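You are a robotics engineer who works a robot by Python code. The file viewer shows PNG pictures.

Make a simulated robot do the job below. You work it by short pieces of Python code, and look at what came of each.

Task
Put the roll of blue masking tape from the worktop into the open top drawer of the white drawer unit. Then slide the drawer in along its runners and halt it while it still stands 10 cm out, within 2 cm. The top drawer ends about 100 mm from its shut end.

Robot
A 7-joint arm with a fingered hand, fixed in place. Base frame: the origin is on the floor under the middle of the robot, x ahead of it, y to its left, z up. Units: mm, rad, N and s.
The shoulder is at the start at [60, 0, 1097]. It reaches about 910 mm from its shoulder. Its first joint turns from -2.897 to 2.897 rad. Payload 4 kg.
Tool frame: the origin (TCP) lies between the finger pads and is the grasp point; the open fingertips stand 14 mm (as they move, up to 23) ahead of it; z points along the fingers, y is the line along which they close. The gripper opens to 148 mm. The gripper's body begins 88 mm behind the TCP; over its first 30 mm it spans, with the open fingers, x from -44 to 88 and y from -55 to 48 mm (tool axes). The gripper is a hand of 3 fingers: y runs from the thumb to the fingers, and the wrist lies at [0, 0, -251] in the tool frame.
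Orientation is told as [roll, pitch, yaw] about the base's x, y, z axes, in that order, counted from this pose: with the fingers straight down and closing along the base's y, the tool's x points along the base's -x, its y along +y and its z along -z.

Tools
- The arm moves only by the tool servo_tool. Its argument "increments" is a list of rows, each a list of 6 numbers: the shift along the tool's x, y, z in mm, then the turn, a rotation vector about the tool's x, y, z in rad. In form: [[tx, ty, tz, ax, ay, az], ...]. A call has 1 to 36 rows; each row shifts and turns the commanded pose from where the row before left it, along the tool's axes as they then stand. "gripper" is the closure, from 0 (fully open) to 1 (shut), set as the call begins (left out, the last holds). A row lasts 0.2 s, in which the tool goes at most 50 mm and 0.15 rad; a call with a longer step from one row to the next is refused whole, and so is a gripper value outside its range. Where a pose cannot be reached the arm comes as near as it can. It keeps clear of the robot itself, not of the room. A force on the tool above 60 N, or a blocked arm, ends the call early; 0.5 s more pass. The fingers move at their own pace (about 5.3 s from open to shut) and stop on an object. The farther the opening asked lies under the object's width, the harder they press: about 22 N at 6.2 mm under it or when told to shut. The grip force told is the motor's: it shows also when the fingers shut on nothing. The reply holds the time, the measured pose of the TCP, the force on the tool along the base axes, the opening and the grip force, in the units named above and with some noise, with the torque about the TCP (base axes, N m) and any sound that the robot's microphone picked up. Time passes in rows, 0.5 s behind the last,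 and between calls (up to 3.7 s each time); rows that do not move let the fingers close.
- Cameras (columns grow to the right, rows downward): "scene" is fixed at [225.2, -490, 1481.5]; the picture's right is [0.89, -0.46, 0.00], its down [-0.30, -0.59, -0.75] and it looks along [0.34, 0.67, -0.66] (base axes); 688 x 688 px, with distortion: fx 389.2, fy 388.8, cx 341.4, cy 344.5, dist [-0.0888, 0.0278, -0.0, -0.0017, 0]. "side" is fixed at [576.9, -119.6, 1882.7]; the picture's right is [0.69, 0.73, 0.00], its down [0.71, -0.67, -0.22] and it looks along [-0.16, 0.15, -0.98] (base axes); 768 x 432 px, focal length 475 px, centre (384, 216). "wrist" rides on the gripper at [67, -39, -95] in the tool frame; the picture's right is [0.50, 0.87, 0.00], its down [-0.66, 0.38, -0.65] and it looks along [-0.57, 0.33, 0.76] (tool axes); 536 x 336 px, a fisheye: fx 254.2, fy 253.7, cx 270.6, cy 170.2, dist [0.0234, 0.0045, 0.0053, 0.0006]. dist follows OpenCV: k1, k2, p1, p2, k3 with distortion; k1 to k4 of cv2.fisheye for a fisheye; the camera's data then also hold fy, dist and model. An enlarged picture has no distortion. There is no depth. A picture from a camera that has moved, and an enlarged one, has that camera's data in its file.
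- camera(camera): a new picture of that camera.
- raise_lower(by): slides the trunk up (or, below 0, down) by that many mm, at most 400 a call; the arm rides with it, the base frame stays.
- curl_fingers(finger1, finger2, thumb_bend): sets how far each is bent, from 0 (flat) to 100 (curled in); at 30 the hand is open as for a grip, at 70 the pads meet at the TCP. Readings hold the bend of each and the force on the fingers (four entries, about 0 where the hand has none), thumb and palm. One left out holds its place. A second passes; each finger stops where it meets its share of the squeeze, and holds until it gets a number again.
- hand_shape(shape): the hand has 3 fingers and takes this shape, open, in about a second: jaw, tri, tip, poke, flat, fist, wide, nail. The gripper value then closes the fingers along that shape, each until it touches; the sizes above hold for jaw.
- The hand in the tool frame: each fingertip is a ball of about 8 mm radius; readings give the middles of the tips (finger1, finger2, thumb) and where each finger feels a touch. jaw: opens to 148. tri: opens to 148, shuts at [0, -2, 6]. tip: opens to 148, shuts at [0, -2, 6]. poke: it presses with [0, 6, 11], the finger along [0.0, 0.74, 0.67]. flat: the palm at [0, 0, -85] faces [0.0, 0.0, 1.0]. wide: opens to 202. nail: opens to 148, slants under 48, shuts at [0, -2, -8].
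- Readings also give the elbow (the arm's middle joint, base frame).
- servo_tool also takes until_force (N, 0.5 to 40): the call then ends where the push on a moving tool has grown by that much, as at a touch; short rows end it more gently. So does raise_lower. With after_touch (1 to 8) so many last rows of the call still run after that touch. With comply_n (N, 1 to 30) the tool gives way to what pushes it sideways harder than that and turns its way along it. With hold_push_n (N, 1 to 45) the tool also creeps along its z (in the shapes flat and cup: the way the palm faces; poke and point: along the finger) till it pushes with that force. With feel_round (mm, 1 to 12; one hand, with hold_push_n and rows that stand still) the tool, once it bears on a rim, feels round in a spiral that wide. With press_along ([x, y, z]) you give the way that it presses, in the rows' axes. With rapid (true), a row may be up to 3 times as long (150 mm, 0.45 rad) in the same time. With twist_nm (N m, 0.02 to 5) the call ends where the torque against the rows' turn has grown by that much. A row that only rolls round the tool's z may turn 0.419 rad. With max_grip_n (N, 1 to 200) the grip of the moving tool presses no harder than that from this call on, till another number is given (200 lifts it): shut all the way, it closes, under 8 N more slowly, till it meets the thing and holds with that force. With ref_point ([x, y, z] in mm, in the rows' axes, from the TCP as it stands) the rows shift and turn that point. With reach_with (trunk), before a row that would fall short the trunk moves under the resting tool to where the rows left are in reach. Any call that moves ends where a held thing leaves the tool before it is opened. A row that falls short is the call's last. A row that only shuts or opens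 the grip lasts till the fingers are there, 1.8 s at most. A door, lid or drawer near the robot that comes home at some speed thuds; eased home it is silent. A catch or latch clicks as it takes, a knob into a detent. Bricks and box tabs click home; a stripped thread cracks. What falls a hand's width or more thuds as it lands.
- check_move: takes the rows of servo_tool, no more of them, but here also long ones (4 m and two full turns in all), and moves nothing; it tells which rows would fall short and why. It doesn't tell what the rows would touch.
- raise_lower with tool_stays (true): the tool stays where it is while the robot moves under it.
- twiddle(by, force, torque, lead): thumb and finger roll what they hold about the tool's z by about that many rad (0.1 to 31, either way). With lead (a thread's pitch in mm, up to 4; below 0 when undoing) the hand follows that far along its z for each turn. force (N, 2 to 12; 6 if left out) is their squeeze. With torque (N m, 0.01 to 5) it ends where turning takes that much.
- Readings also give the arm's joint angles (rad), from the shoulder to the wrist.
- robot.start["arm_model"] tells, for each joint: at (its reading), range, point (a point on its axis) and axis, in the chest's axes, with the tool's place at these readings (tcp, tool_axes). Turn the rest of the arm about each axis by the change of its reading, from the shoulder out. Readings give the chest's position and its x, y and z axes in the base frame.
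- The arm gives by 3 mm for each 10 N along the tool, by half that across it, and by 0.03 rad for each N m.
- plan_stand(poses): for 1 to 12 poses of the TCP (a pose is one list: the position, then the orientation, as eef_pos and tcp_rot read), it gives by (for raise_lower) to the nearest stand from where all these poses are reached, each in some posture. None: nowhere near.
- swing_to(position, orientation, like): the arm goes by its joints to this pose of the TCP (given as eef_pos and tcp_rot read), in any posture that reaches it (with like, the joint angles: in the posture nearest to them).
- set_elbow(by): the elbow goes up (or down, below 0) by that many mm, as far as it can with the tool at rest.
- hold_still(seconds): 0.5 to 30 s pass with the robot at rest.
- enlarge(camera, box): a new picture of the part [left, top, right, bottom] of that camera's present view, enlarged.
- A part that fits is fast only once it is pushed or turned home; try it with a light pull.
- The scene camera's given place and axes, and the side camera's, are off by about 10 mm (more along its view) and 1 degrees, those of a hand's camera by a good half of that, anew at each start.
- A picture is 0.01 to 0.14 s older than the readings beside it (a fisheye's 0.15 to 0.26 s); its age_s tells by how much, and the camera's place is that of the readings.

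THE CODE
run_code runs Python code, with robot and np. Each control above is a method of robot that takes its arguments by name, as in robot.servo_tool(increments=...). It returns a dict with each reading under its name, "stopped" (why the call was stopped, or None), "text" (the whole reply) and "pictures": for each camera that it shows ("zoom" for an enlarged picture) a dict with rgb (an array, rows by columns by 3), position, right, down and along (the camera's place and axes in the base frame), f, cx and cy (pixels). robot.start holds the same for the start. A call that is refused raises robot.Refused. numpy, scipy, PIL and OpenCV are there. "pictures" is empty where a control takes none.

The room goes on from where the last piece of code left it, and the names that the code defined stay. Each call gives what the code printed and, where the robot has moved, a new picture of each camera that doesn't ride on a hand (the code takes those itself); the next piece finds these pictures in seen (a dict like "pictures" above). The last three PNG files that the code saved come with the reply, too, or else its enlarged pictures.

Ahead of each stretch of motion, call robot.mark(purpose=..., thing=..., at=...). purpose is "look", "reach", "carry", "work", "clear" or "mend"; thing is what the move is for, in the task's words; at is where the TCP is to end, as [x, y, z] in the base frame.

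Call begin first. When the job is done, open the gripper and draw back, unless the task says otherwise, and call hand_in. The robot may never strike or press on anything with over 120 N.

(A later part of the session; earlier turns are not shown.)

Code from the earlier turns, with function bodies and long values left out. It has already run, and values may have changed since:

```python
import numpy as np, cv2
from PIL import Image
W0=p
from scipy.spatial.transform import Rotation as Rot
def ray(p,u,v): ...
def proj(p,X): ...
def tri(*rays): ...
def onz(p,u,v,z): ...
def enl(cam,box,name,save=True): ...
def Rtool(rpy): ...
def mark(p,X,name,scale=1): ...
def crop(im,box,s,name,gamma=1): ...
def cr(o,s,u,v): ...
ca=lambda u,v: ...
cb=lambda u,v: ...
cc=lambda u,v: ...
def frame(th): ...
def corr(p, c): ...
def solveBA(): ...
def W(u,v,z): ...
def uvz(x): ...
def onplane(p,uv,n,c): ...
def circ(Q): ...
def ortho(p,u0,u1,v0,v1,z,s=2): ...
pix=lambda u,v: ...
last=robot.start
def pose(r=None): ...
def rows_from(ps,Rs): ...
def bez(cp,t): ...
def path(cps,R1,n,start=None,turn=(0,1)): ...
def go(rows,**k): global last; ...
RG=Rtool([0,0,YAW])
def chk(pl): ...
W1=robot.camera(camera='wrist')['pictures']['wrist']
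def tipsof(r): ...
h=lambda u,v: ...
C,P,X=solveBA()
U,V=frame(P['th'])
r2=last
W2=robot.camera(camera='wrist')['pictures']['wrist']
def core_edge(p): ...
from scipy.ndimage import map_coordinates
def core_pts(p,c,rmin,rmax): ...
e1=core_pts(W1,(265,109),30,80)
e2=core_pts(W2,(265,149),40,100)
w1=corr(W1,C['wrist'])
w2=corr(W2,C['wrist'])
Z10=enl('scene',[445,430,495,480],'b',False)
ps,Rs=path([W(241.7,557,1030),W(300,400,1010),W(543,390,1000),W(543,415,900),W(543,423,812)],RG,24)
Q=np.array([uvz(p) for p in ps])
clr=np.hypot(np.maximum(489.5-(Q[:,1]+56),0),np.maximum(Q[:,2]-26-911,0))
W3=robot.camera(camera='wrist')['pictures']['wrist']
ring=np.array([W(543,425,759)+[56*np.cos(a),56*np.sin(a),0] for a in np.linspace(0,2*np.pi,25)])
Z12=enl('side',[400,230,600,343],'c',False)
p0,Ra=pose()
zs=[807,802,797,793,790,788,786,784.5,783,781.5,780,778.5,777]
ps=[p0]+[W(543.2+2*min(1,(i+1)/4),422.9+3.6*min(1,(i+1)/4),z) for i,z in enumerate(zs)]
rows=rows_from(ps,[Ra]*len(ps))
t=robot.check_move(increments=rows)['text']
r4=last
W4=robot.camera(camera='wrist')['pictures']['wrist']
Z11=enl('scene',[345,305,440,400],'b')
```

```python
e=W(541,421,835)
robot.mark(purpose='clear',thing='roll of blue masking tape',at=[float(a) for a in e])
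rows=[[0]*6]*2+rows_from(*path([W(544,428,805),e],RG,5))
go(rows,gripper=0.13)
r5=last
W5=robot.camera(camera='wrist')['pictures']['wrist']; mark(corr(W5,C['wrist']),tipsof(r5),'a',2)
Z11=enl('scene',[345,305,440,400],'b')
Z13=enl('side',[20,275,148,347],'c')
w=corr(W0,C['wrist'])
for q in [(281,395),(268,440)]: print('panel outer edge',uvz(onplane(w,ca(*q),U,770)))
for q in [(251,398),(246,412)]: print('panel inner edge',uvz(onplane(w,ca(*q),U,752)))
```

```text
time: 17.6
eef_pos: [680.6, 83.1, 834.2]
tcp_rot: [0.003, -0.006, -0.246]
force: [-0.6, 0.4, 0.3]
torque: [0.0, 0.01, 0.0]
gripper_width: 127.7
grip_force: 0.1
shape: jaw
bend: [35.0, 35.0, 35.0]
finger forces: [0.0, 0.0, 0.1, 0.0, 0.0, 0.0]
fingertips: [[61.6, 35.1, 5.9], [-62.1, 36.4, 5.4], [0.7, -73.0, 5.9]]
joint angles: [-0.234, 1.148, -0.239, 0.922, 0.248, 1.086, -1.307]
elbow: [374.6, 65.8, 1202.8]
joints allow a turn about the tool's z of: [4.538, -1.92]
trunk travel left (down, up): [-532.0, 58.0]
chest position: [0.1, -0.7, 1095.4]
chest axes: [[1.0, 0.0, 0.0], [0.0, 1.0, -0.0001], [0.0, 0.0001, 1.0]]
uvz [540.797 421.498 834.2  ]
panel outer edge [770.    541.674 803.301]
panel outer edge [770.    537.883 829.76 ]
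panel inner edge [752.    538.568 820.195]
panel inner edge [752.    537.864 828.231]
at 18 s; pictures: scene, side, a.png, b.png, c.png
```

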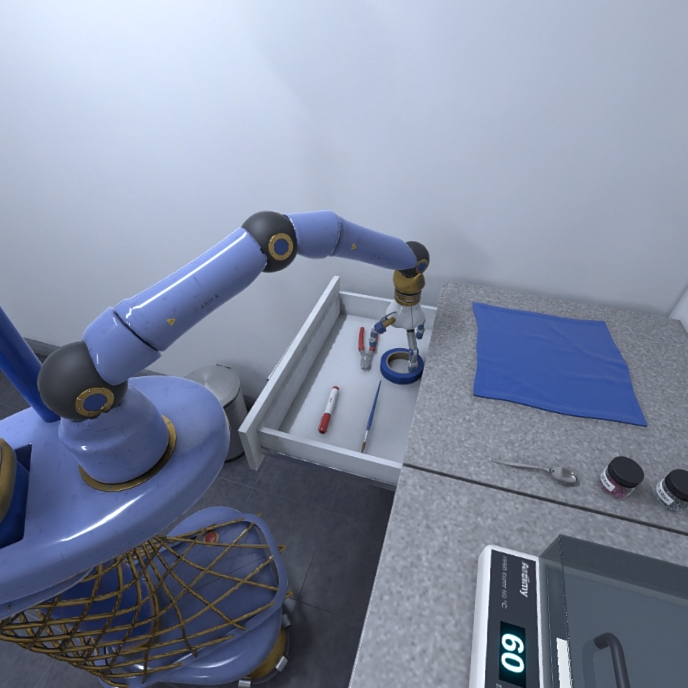

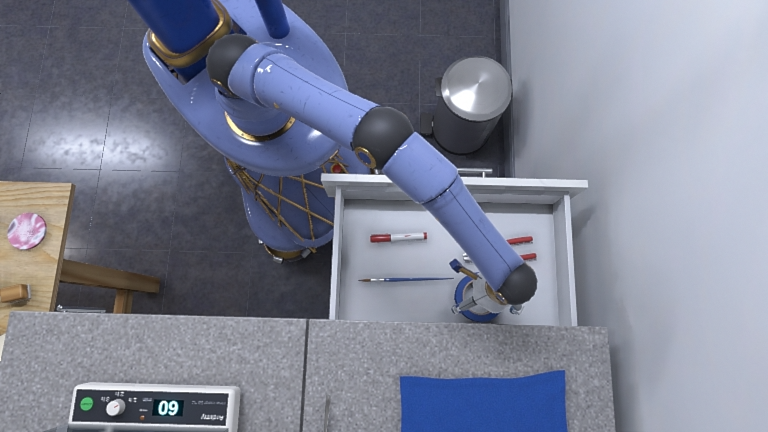

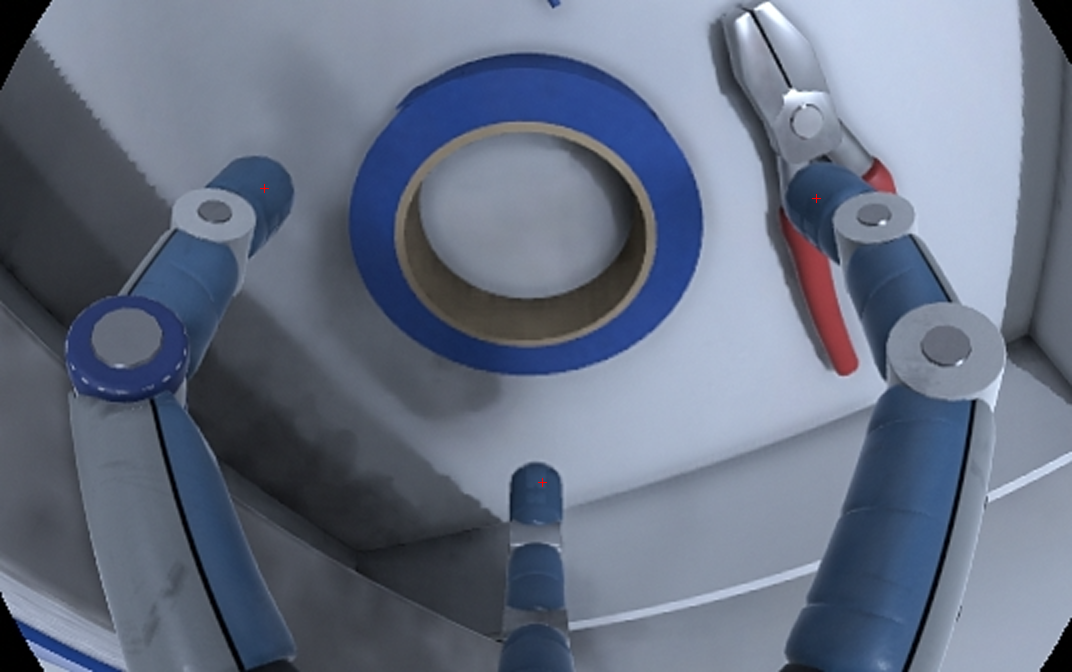

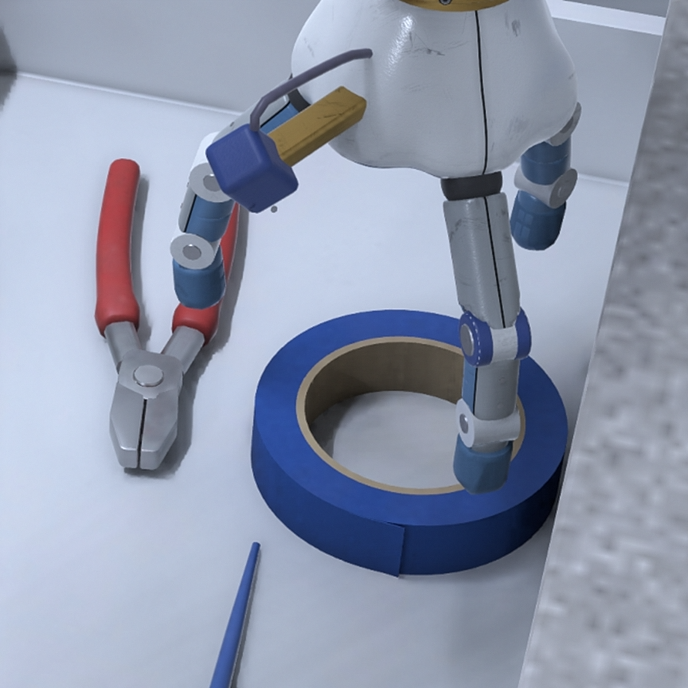

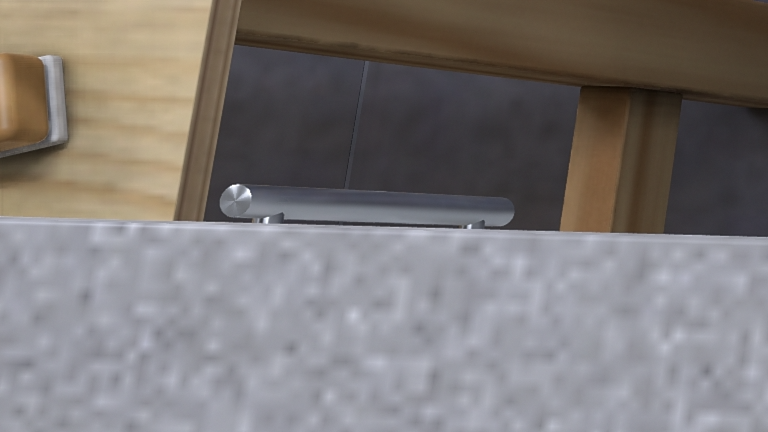

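```python
print('neighbour handle',uvz(onz(corr(Z13,C['side']),236,201,800)))
TILT=np.radians(45)
RP=Rot.from_rotvec(-U*TILT).as_matrix()@Rtool([0,0,P['th']-np.radians(60)])
print('tool z in uvz',uvz(RP[:,2]))
assert RP[:,2]@V>0.6
e=W(471,135,838)
ps,Rs=path([W(525,385,925),W(490,230,965),W(471,75,960),W(471,95,860),e],RP,24,turn=(0.1,0.9))
def spheres(p,R,r):
    out=[]
    for a in (30,150,-90):
        d=np.array([np.cos(np.radians(a)),np.sin(np.radians(a)),0])
        for rr,z,s in ((r,7,11),(min(r+20,84),-16,13),(76,-46,14),(38,-85,14)): out.append(np.r_[uvz(p+R@(d*rr+[0,0,z])),s])
    out.append(np.r_[uvz(p+R@[0,0,-110]),52]); out.append(np.r_[uvz(p+R@[72,-42,-105]),25])
    return np.array(out)
def clearance(S,vo=169.8):
    v,z,s=S[:,1],S[:,2],S[:,3]
    a=np.hypot(np.maximum(np.maximum(vo-v,v-vo-18),0),np.maximum(z-867,0))-s
    b=np.hypot(v-(vo-39),z-796)-6-s
    c=np.hypot(np.maximum(489.5-v,0),np.maximum(z-912,0))-s
    return a.min(),b.min(),c.min()
T=[]
for i,(p,R) in enumerate(zip(ps,Rs)):
    r=max(8,72-74/5.3*0.2*i); T.append(np.r_[uvz(p),r,clearance(spheres(p,R,r))])
T=np.array(T); print(T.round(0))
rows=rows_from(ps,Rs); print(np.linalg.norm(np.array(rows)[:,:3],axis=1).max()); t=robot.check_move(increments=rows)['text']; print(t)
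print(chk([(e,RP),(W(471,270,838),RP),(W(471,405,838),RP)]))
assert 'every row' in t and T[:,4:].min()>8
robot.mark(purpose='reach',thing='top drawer',at=[float(a) for a in W(471,153,838)])
go(rows,gripper=1.0)
r6=last
W6=robot.camera(camera='wrist')['pictures']['wrist']; mark(corr(W6,C['wrist']),tipsof(r6),'a',2)
Z14=enl('side',[360,100,540,201],'b')
```

```text
neighbour handle [-406.135  480.872  800.   ]
tool z in uvz [ 0.     0.707 -0.707]
[[541. 421. 834.  72. 137. 195.  12.]
 [540. 421. 836.  69. 136. 194.  13.]
 [539. 418. 842.  66. 133. 193.  15.]
 [538. 413. 850.  64. 129. 192.  20.]
 [535. 406. 861.  61. 124. 190.  29.]
 [532. 395. 872.  58. 117. 187.  42.]
 [528. 381. 884.  55. 107. 181.  58.]
 [524. 364. 896.  52.  96. 173.  77.]
 [519. 345. 906.  50.  83. 164. 100.]
 [514. 323. 915.  47.  70. 153. 126.]
 [509. 299. 923.  44.  58. 143. 154.]
 [504. 274. 929.  41.  49. 132. 183.]
 [499. 249. 933.  38.  42. 123. 210.]
 [494. 223. 935.  36.  35. 114. 238.]
 [489. 197. 934.  33.  33. 106. 264.]
 [485. 173. 930.  30.  34.  97. 290.]
 [481. 150. 923.  27.  40.  88. 314.]
 [477. 131. 911.  25.  42.  79. 334.]
 [474. 118. 895.  22.  39.  67. 348.]
 [472. 113. 878.  19.  36.  52. 354.]
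 [471. 115. 862.  16.  33.  37. 352.]
 [471. 122. 850.  13.  28.  25. 347.]
 [471. 128. 843.  11.  22.  18. 342.]
 [471. 133. 839.   8.  18.  16. 338.]
 [471. 135. 838.   8.  16.  15. 336.]]
26.424726580643537
every row is in reach
fingertips at the last pose, as now bent (base frame): [[395.0, 268.0, 785.0], [493.0, 258.0, 860.0], [405.0, 170.0, 861.0]]
every row is in reach
fingertips at the last pose, as now bent (base frame): [[586.0, 77.0, 784.0], [684.0, 67.0, 859.0], [596.0, -21.0, 860.0]]
time: 22.8
eef_pos: [428.0, 234.8, 839.5]
tcp_rot: [-0.458, -0.656, -0.108]
force: [-0.5, -0.1, -0.2]
torque: [0.01, -0.03, 0.03]
gripper_width: 0.1
grip_force: 2.7
shape: jaw
bend: [70.0, 70.0, 70.0]
finger forces: [0.0, 0.0, 0.0, 0.1, 0.0, 0.0]
fingertips: [[6.0, 3.0, 6.9], [-6.5, 4.0, 7.1], [-0.3, -8.3, 6.1]]
joint angles: [-1.566, 1.012, -0.752, 1.906, -0.23, 0.613, -0.07]
elbow: [87.8, 297.7, 1251.0]
joints allow a turn about the tool's z of: [3.665, -3.491]
trunk travel left (down, up): [-532.0, 58.0]
chest position: [0.1, -0.5, 1095.4]
chest axes: [[1.0, 0.0, 0.0], [0.0, 1.0, -0.0002], [0.0, 0.0002, 1.0]]
uvz [468.922 135.747 839.5  ]
at 23 s; pictures: scene, side, a.png, b.png
```

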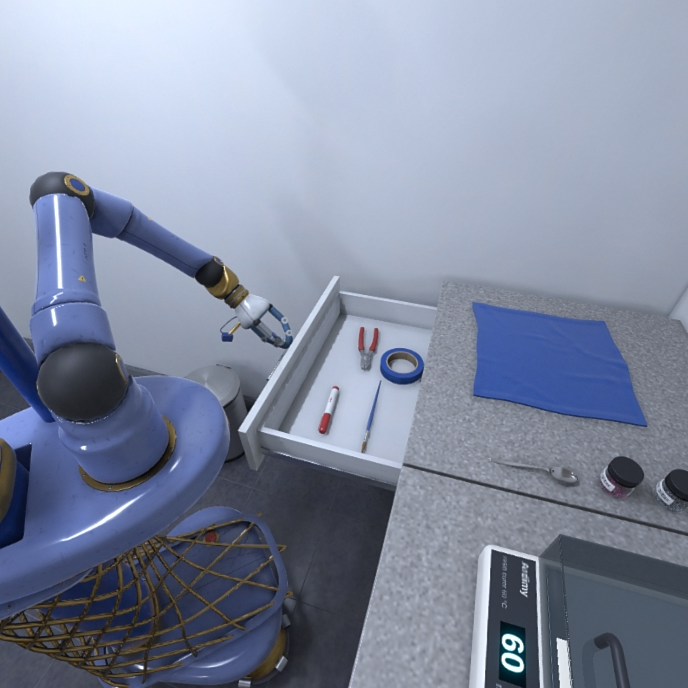

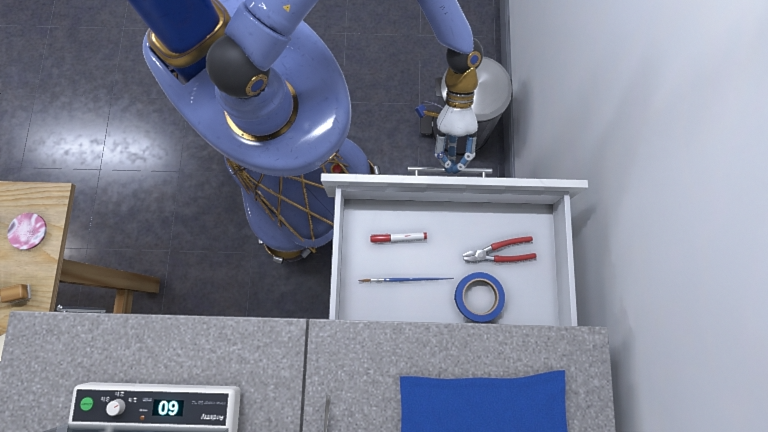

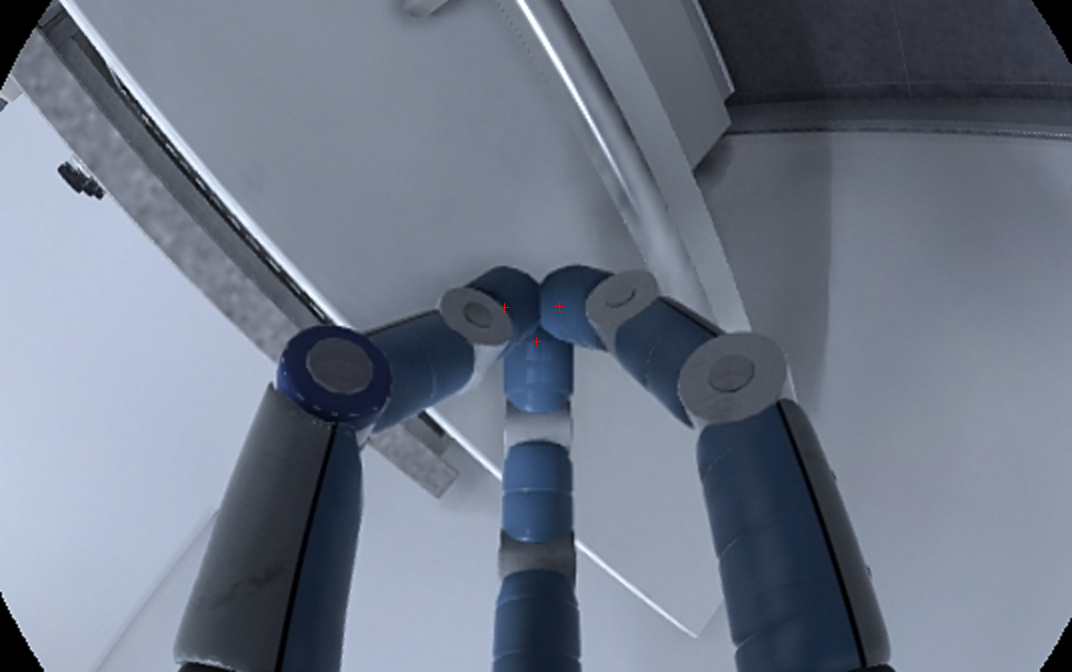

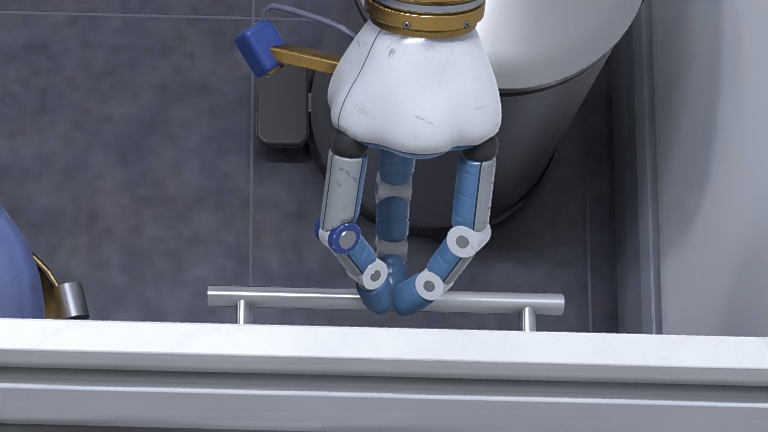

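```python
w6=corr(W6,C['wrist'])
for q in [(694,171),(731,121)]: print('lower front edge',uvz(onplane(w6,h(*q),U,769)))
for q in [(438,498),(457,474)]: print('worktop corner',uvz(onplane(w6,h(*q),U,769)))
print('top front corner',uvz(onplane(w6,h(695,637),U,769)))
Wm=np.mean([robot.camera(camera='wrist')['pictures']['wrist']['rgb'].astype(float) for i in range(6)],0)
crop(Wm,(280,0,400,110),7,'a',0.7)
crop(Wm,(180,190,260,260),10,'b',0.7)
```

```text
lower front edge [769.    512.965 307.64 ]
lower front edge [769.    521.749 144.202]
worktop corner [769.    492.055 905.978]
worktop corner [769.    493.374 871.373]
top front corner [769.    171.538 866.395]
at 23 s; pictures: a.png, b.png
```

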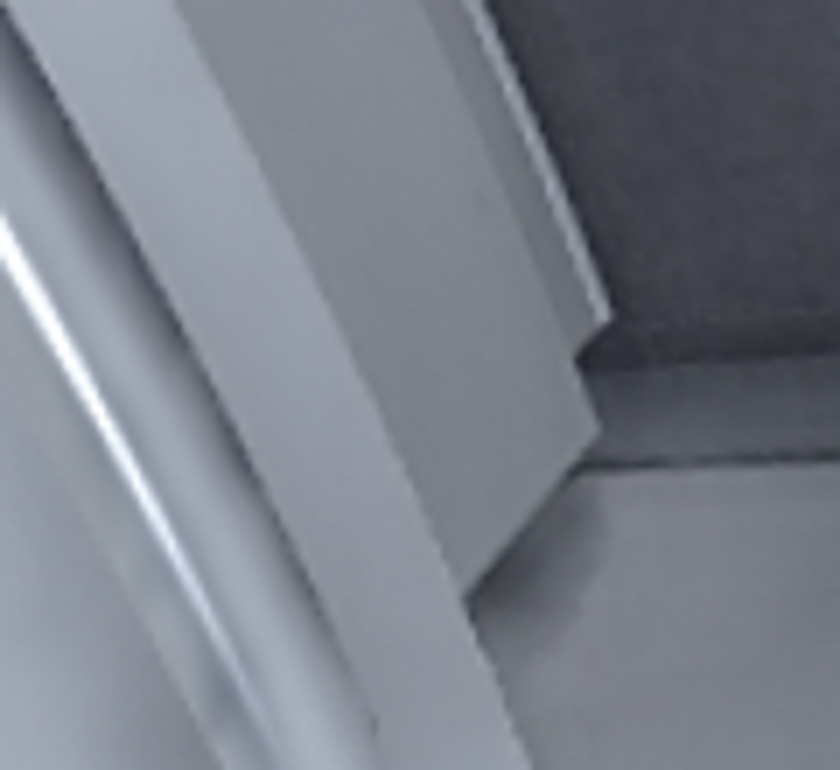

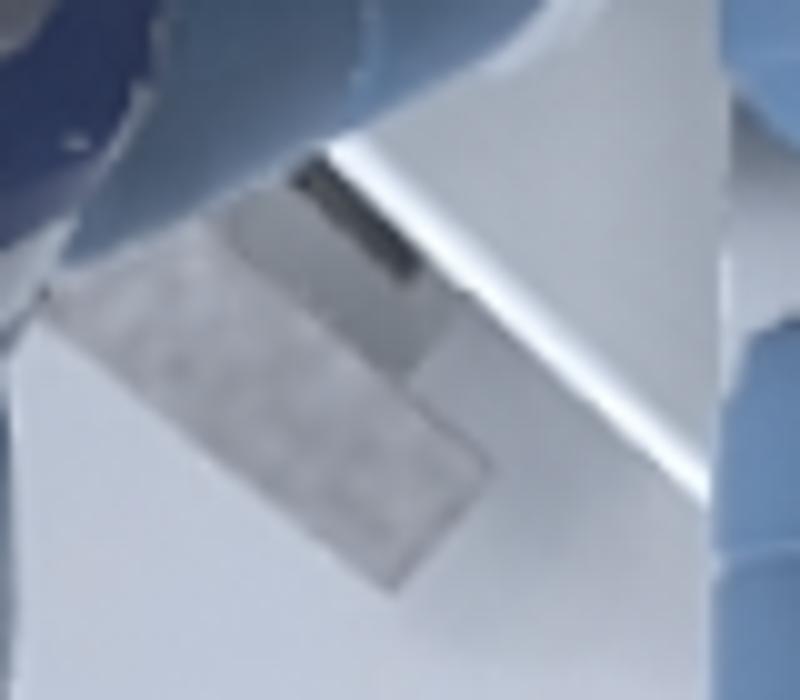

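```python
for q in [(455,312),(405,380)]: print('carcass edge',uvz(onplane(w6,cr((180,190),10,*q),U,770)))
e=W(470,402,839)
rows=rows_from(*path([e],pose()[1],30))
t=robot.check_move(increments=rows)['text']; print(t); assert 'every row' in t
robot.mark(purpose='work',thing='top drawer',at=[float(a) for a in e])
go(rows)
r7=last
W7=robot.camera(camera='wrist')['pictures']['wrist']; mark(corr(W7,C['wrist']),tipsof(r7),'a',2)
Z15=enl('side',[300,230,460,320+0],'b')
Z16=enl('side',[490,265,618,337],'c')
```

```text
carcass edge [770.    542.906 846.136]
carcass edge [770.    540.667 866.614]
every row is in reach
fingertips at the last pose, as now bent (base frame): [[617.0, 48.0, 830.0], [627.0, 47.0, 837.0], [618.0, 38.0, 838.0]]
time: 29.0
eef_pos: [615.2, 49.9, 838.4]
tcp_rot: [-0.457, -0.655, -0.108]
force: [-3.6, 3.1, 1.1]
torque: [-0.02, 0.01, -0.01]
gripper_width: 0.1
grip_force: 14.9
shape: jaw
bend: [70.0, 70.0, 70.0]
finger forces: [0.0, 0.0, 0.0, 0.0, 0.1, 0.0]
fingertips: [[6.7, 4.6, 6.0], [-4.8, 4.4, 6.1], [0.0, -4.5, 4.5]]
joint angles: [-0.949, 1.065, -0.766, 1.78, -0.398, 0.281, -0.353]
elbow: [259.2, 234.4, 1235.8]
joints allow a turn about the tool's z of: [4.712, -3.316]
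trunk travel left (down, up): [-532.0, 58.0]
chest position: [-0.9, -0.8, 1097.2]
chest axes: [[1.0, 0.0, 0.0003], [0.0, 1.0, -0.0003], [-0.0003, 0.0003, 1.0]]
uvz [471.034 398.858 838.4  ]
at 29 s; pictures: scene, side, a.png, b.png, c.png
```

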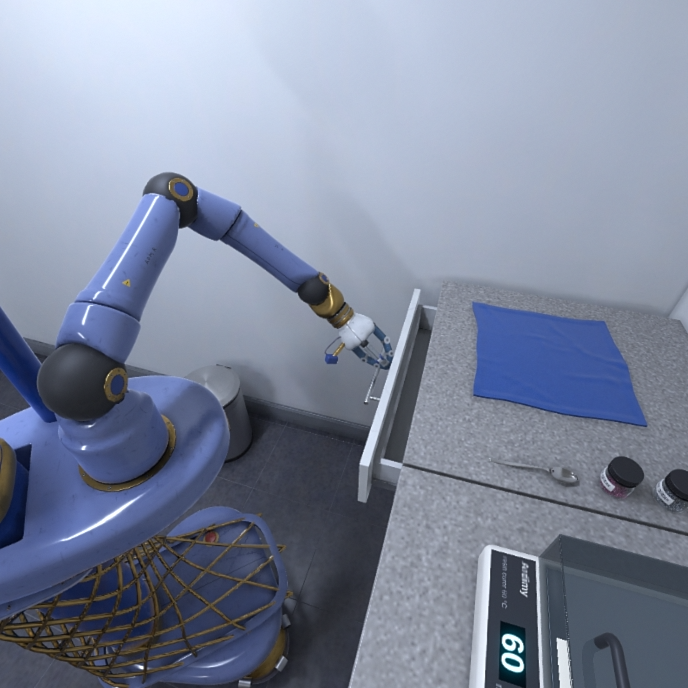

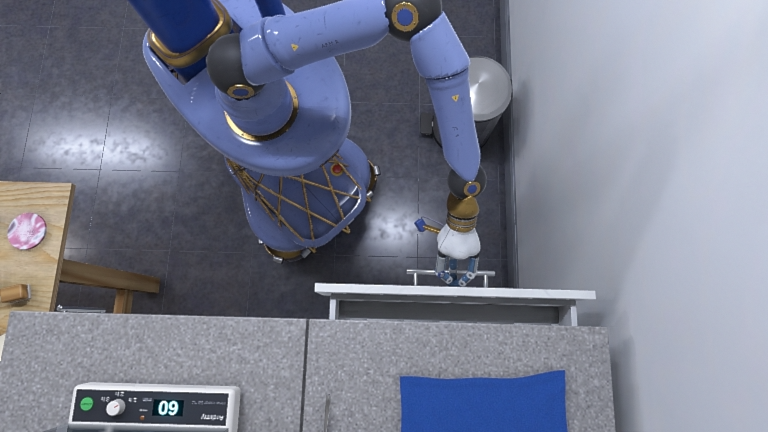

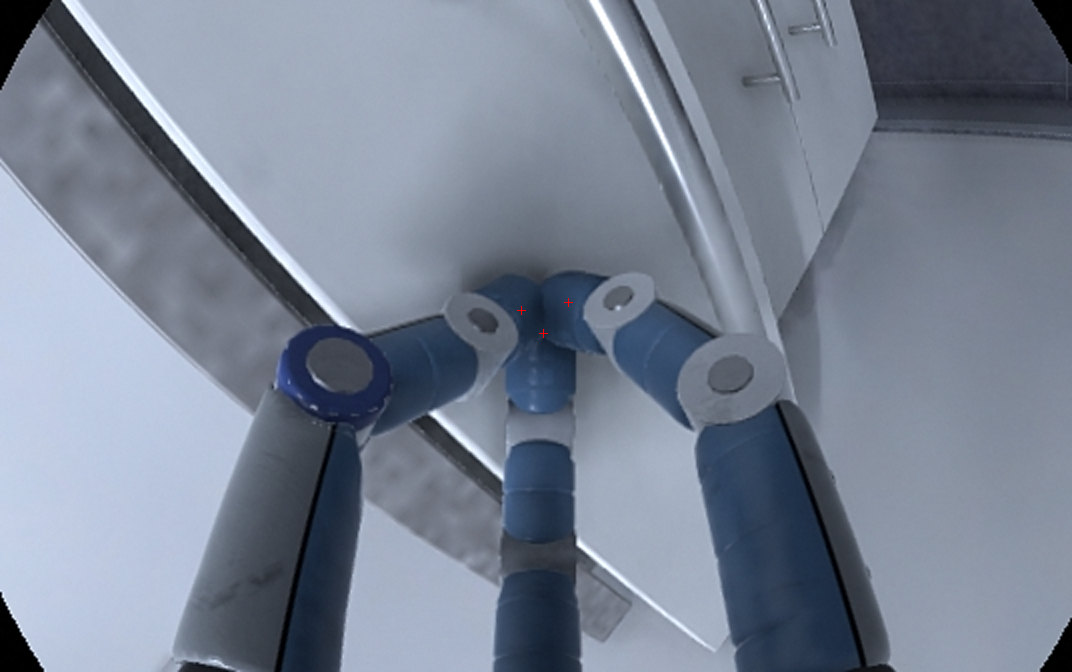

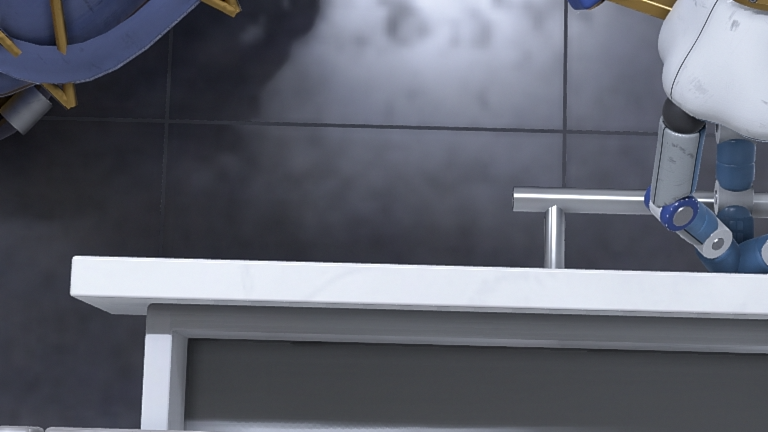

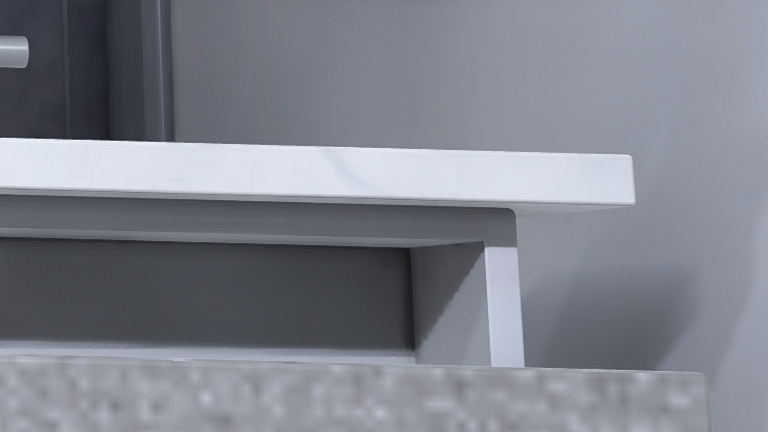

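```python
print('front outer near',uvz(onz(corr(Z15,C['side']),72,256,866)),'far',uvz(onz(corr(Z16,C['side']),632,155,866)))
print('front inner near',uvz(onz(corr(Z15,C['side']),70,296,866)),'far',uvz(onz(corr(Z16,C['side']),636,205,866)))
w7=corr(W7,C['wrist'])
for q in [(779,320),(824,233),(877,116)]: print('lower front edge',uvz(onplane(w7,h(*q),U,769)))
for q in [(795,100),(832,44)]: print('lower handle end',uvz(onplane(w7,h(*q),U,572)))
print('top front corner',uvz(onplane(w7,h(714,651),U,769)))
x,err=tri(ray(w7,*h(877,116)),ray(w6,*cr((280,0),7,601,430))); print(uvz(x),err)
```

```text
front outer near [172.343 414.834 866.   ] far [768.231 414.89  866.   ]
front inner near [172.478 432.39  866.   ] far [768.405 432.342 866.   ]
lower front edge [769.    516.74  577.132]
lower front edge [769.    516.776 439.512]
lower front edge [769.    516.878 154.201]
lower handle end [572.    477.019 512.656]
lower handle end [572.    478.354 386.535]
top front corner [769.    414.763 868.319]
[769.208 517.46  151.809] [0.9, 0.9]
at 29 s; pictures: none, as the robot has not moved
```

```python
e=W(471,280,960)
rows=rows_from(*path([W(471,350,865),e],pose()[1],14))
t=robot.check_move(increments=rows)['text']; print(t); assert 'every row' in t
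robot.mark(purpose='clear',thing='top drawer',at=[float(a) for a in e])
go(rows,gripper=0.0)
```

```text
every row is in reach
fingertips at the last pose, as now bent (base frame): [[533.0, 134.0, 951.0], [542.0, 133.0, 958.0], [534.0, 126.0, 959.0]]
time: 32.1
eef_pos: [533.8, 133.0, 960.8]
tcp_rot: [-0.466, -0.654, -0.102]
force: [-0.4, 0.3, 0.6]
torque: [-0.01, -0.01, 0.0]
gripper_width: 147.1
grip_force: 0.1
shape: jaw
bend: [30.0, 30.0, 30.0]
finger forces: [0.0, 0.0, 0.0, 0.1, 0.0, 0.0]
fingertips: [[70.6, 41.6, 5.9], [-70.6, 40.9, 5.8], [0.4, -82.1, 5.7]]
joint angles: [-1.319, 0.74, -0.89, 1.929, -0.401, 0.586, -0.363]
elbow: [146.5, 231.2, 1334.3]
joints allow a turn about the tool's z of: [4.538, -3.142]
trunk travel left (down, up): [-532.0, 58.0]
chest position: [0.2, 0.8, 1097.0]
chest axes: [[1.0, 0.0, 0.0], [0.0, 1.0, -0.0002], [0.0, 0.0002, 1.0]]
uvz [472.022 282.537 960.8  ]
at 32 s; pictures: scene, side
```

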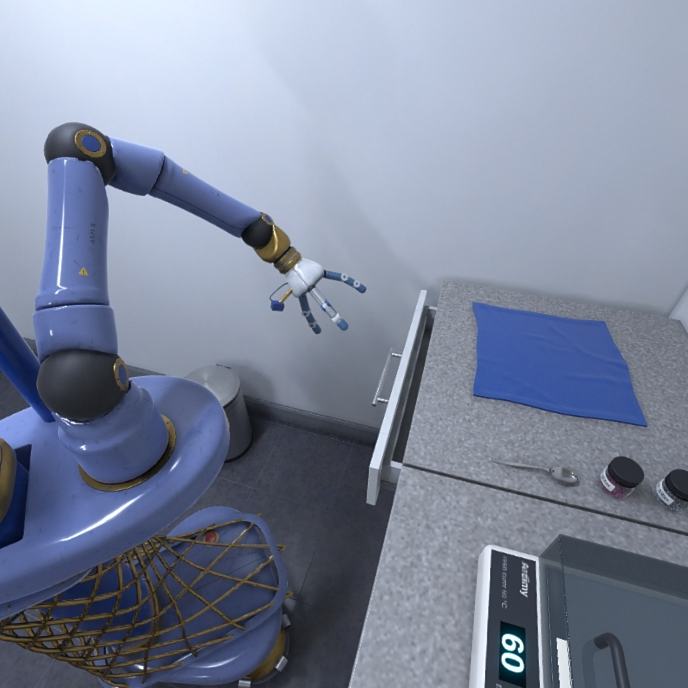

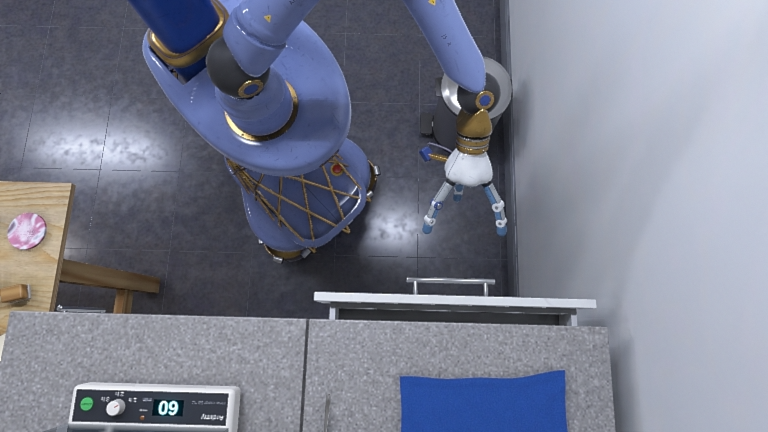

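```python
r8=last
def front_v(show=None):
    Z=enl('side',[505,275,633,347],'x',False); p=corr(Z,C['side'])
    vs=np.arange(395,475,.25); us=np.arange(742,762,2.)
    Q=np.array([W(u,v,866) for v in vs for u in us]); m=proj(p,Q)
    g=map_coordinates(Z['rgb'].astype(float).mean(2),[m[:,1],m[:,0]],order=1).reshape(len(vs),-1).mean(1)
    d=np.gradient(g)
    if show: Image.fromarray(Z['rgb']).save(show+'.png')
    return vs[np.argmax(d)],vs[np.argmin(d)]
print(front_v('b'))
W8=robot.camera(camera='wrist')['pictures']['wrist']; mark(corr(W8,C['wrist']),tipsof(r8),'a',2)
Z17=enl('scene',[345,335,425,415],'c')
```

```text
(np.float64(433.25), np.float64(450.75))
at 32 s; pictures: b.png, a.png, c.png
```

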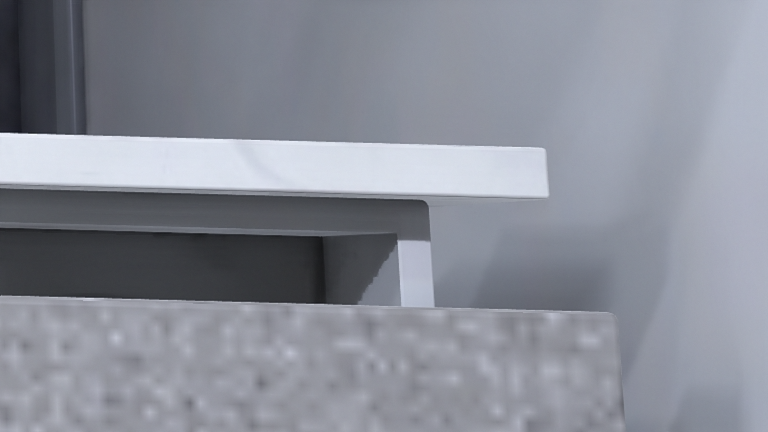

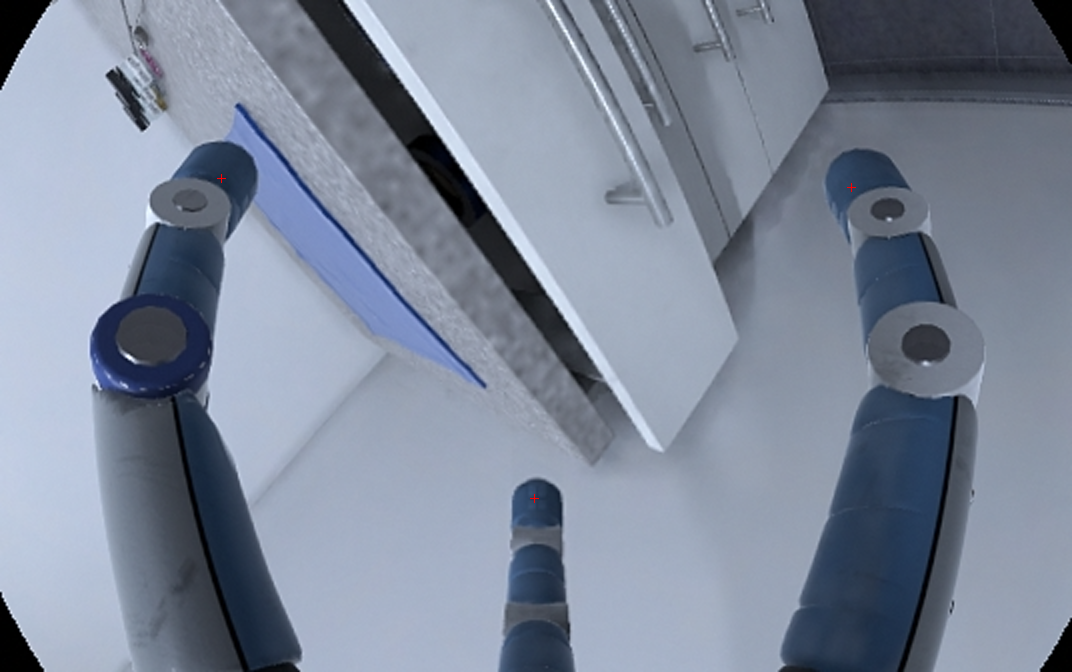

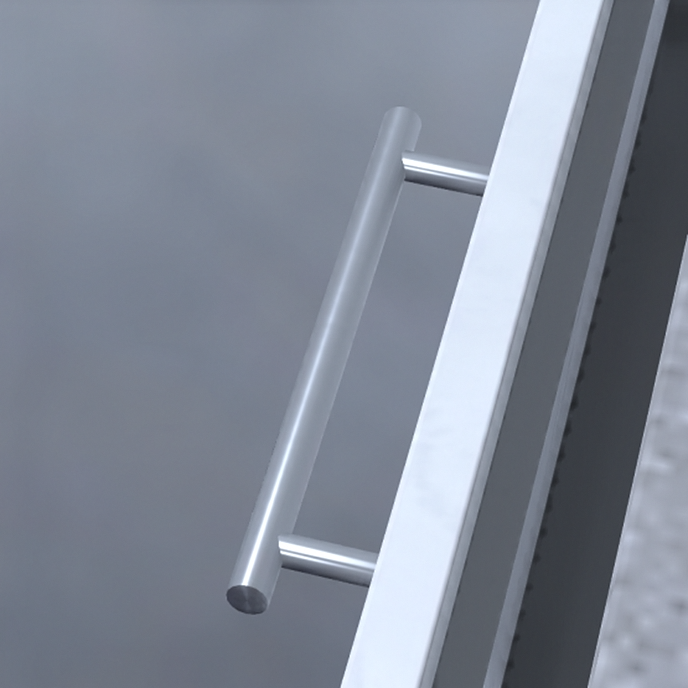

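```python
w8=corr(W8,C['wrist'])
Wm=np.mean([robot.camera(camera='wrist')['pictures']['wrist']['rgb'].astype(float) for i in range(8)],0)
def edge_v(z0,z1,v0,v1):
    vs=np.arange(v0,v1,.25); zs=np.arange(z0,z1,2.)
    m=proj(w8,np.array([W(768.6,v,z) for v in vs for z in zs]))
    g=map_coordinates(Wm.mean(2),[m[:,1],m[:,0]],order=3).reshape(len(vs),-1).mean(1)
    return vs[np.argmax(np.abs(np.gradient(g)))]
print('top front',edge_v(735,790,420,446),edge_v(790,855,420,446))
print('lower fronts',edge_v(590,640,500,535),edge_v(450,570,500,540),edge_v(200,420,500,540))
for q in [(664,222),(668,123),(731,59),(770,22)]: print('handle end',uvz(onplane(w8,h(*q),U,572)))
for q in [(609,197),(697,48)]: print('post foot',uvz(onplane(w8,h(*q),U,552)))
Z18=enl('side',[390,245,518,317],'b')
print(uvz(onplane(corr(Z17,C['scene']),(247,600),U,371.3)))
print(front_v())
```

```text
top front 431.25 431.25
lower fronts 516.25 516.25 516.25
handle end [572.    394.472 796.929]
handle end [572.    478.739 654.034]
handle end [572.    480.098 506.75 ]
handle end [572.    478.086 384.261]
post foot [552.    431.766 797.157]
post foot [552.    515.63  507.728]
[371.3   395.051 794.339]
(np.float64(433.25), np.float64(450.75))
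at 32 s; pictures: b.png
```

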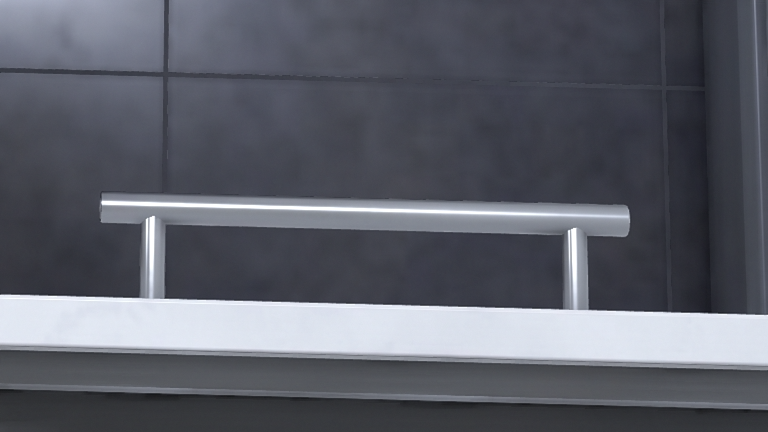

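```python
r=robot.hold_still(seconds=2); print(r['time'],r['gripper_width'])
print(front_v())
Wm=np.mean([robot.camera(camera='wrist')['pictures']['wrist']['rgb'].astype(float) for i in range(8)],0)
print('out by',edge_v(590,640,500,535)-edge_v(735,790,420,446))
crop(Wm,(150,20,310,200),5,'a',0.45)
```

```text
34.1 147.1
(np.float64(433.25), np.float64(450.75))
out by 85.0
at 34 s; pictures: scene, side, a.png
```

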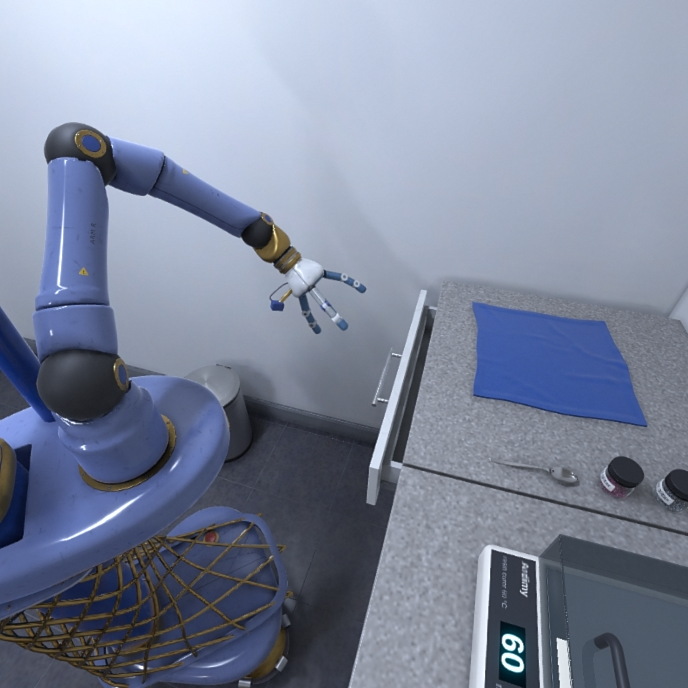

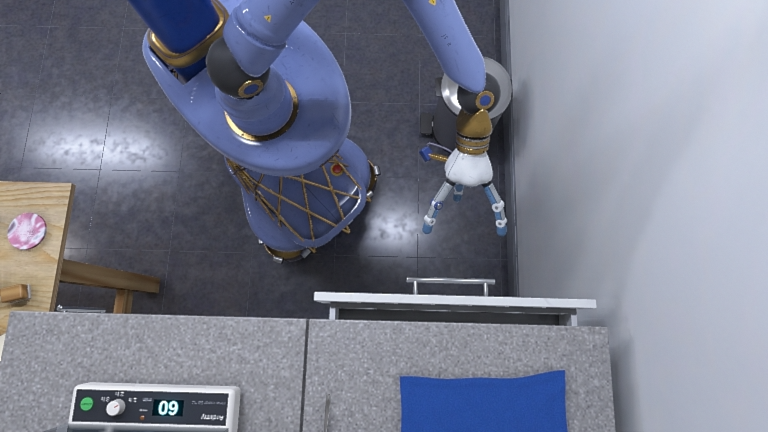

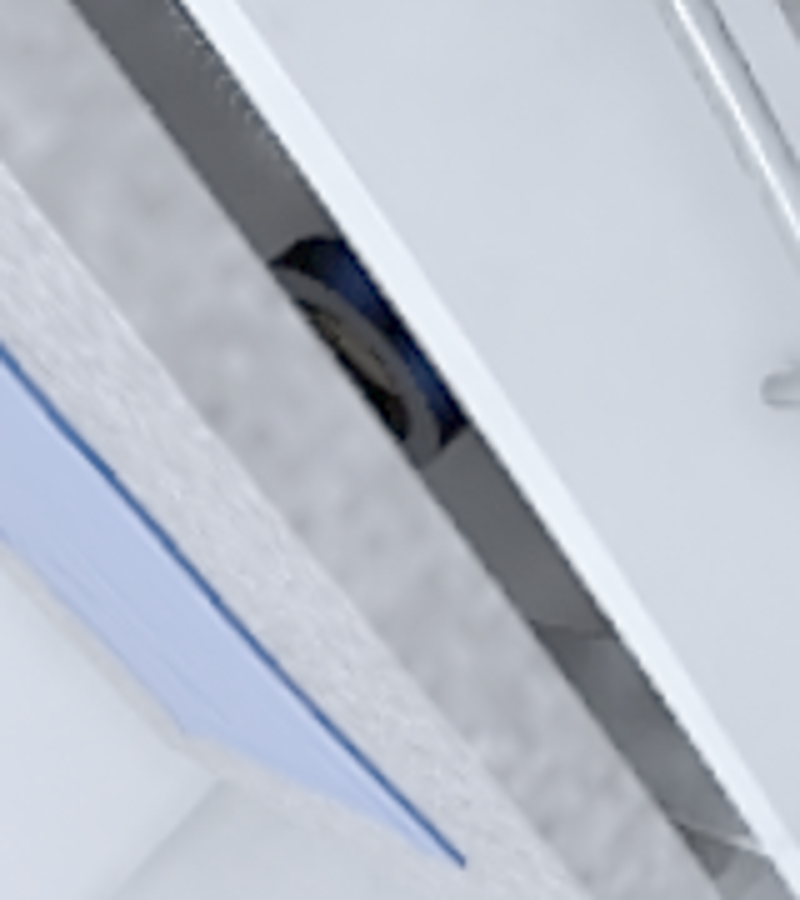

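Request:
hand_in()

```text
Handed in.
```

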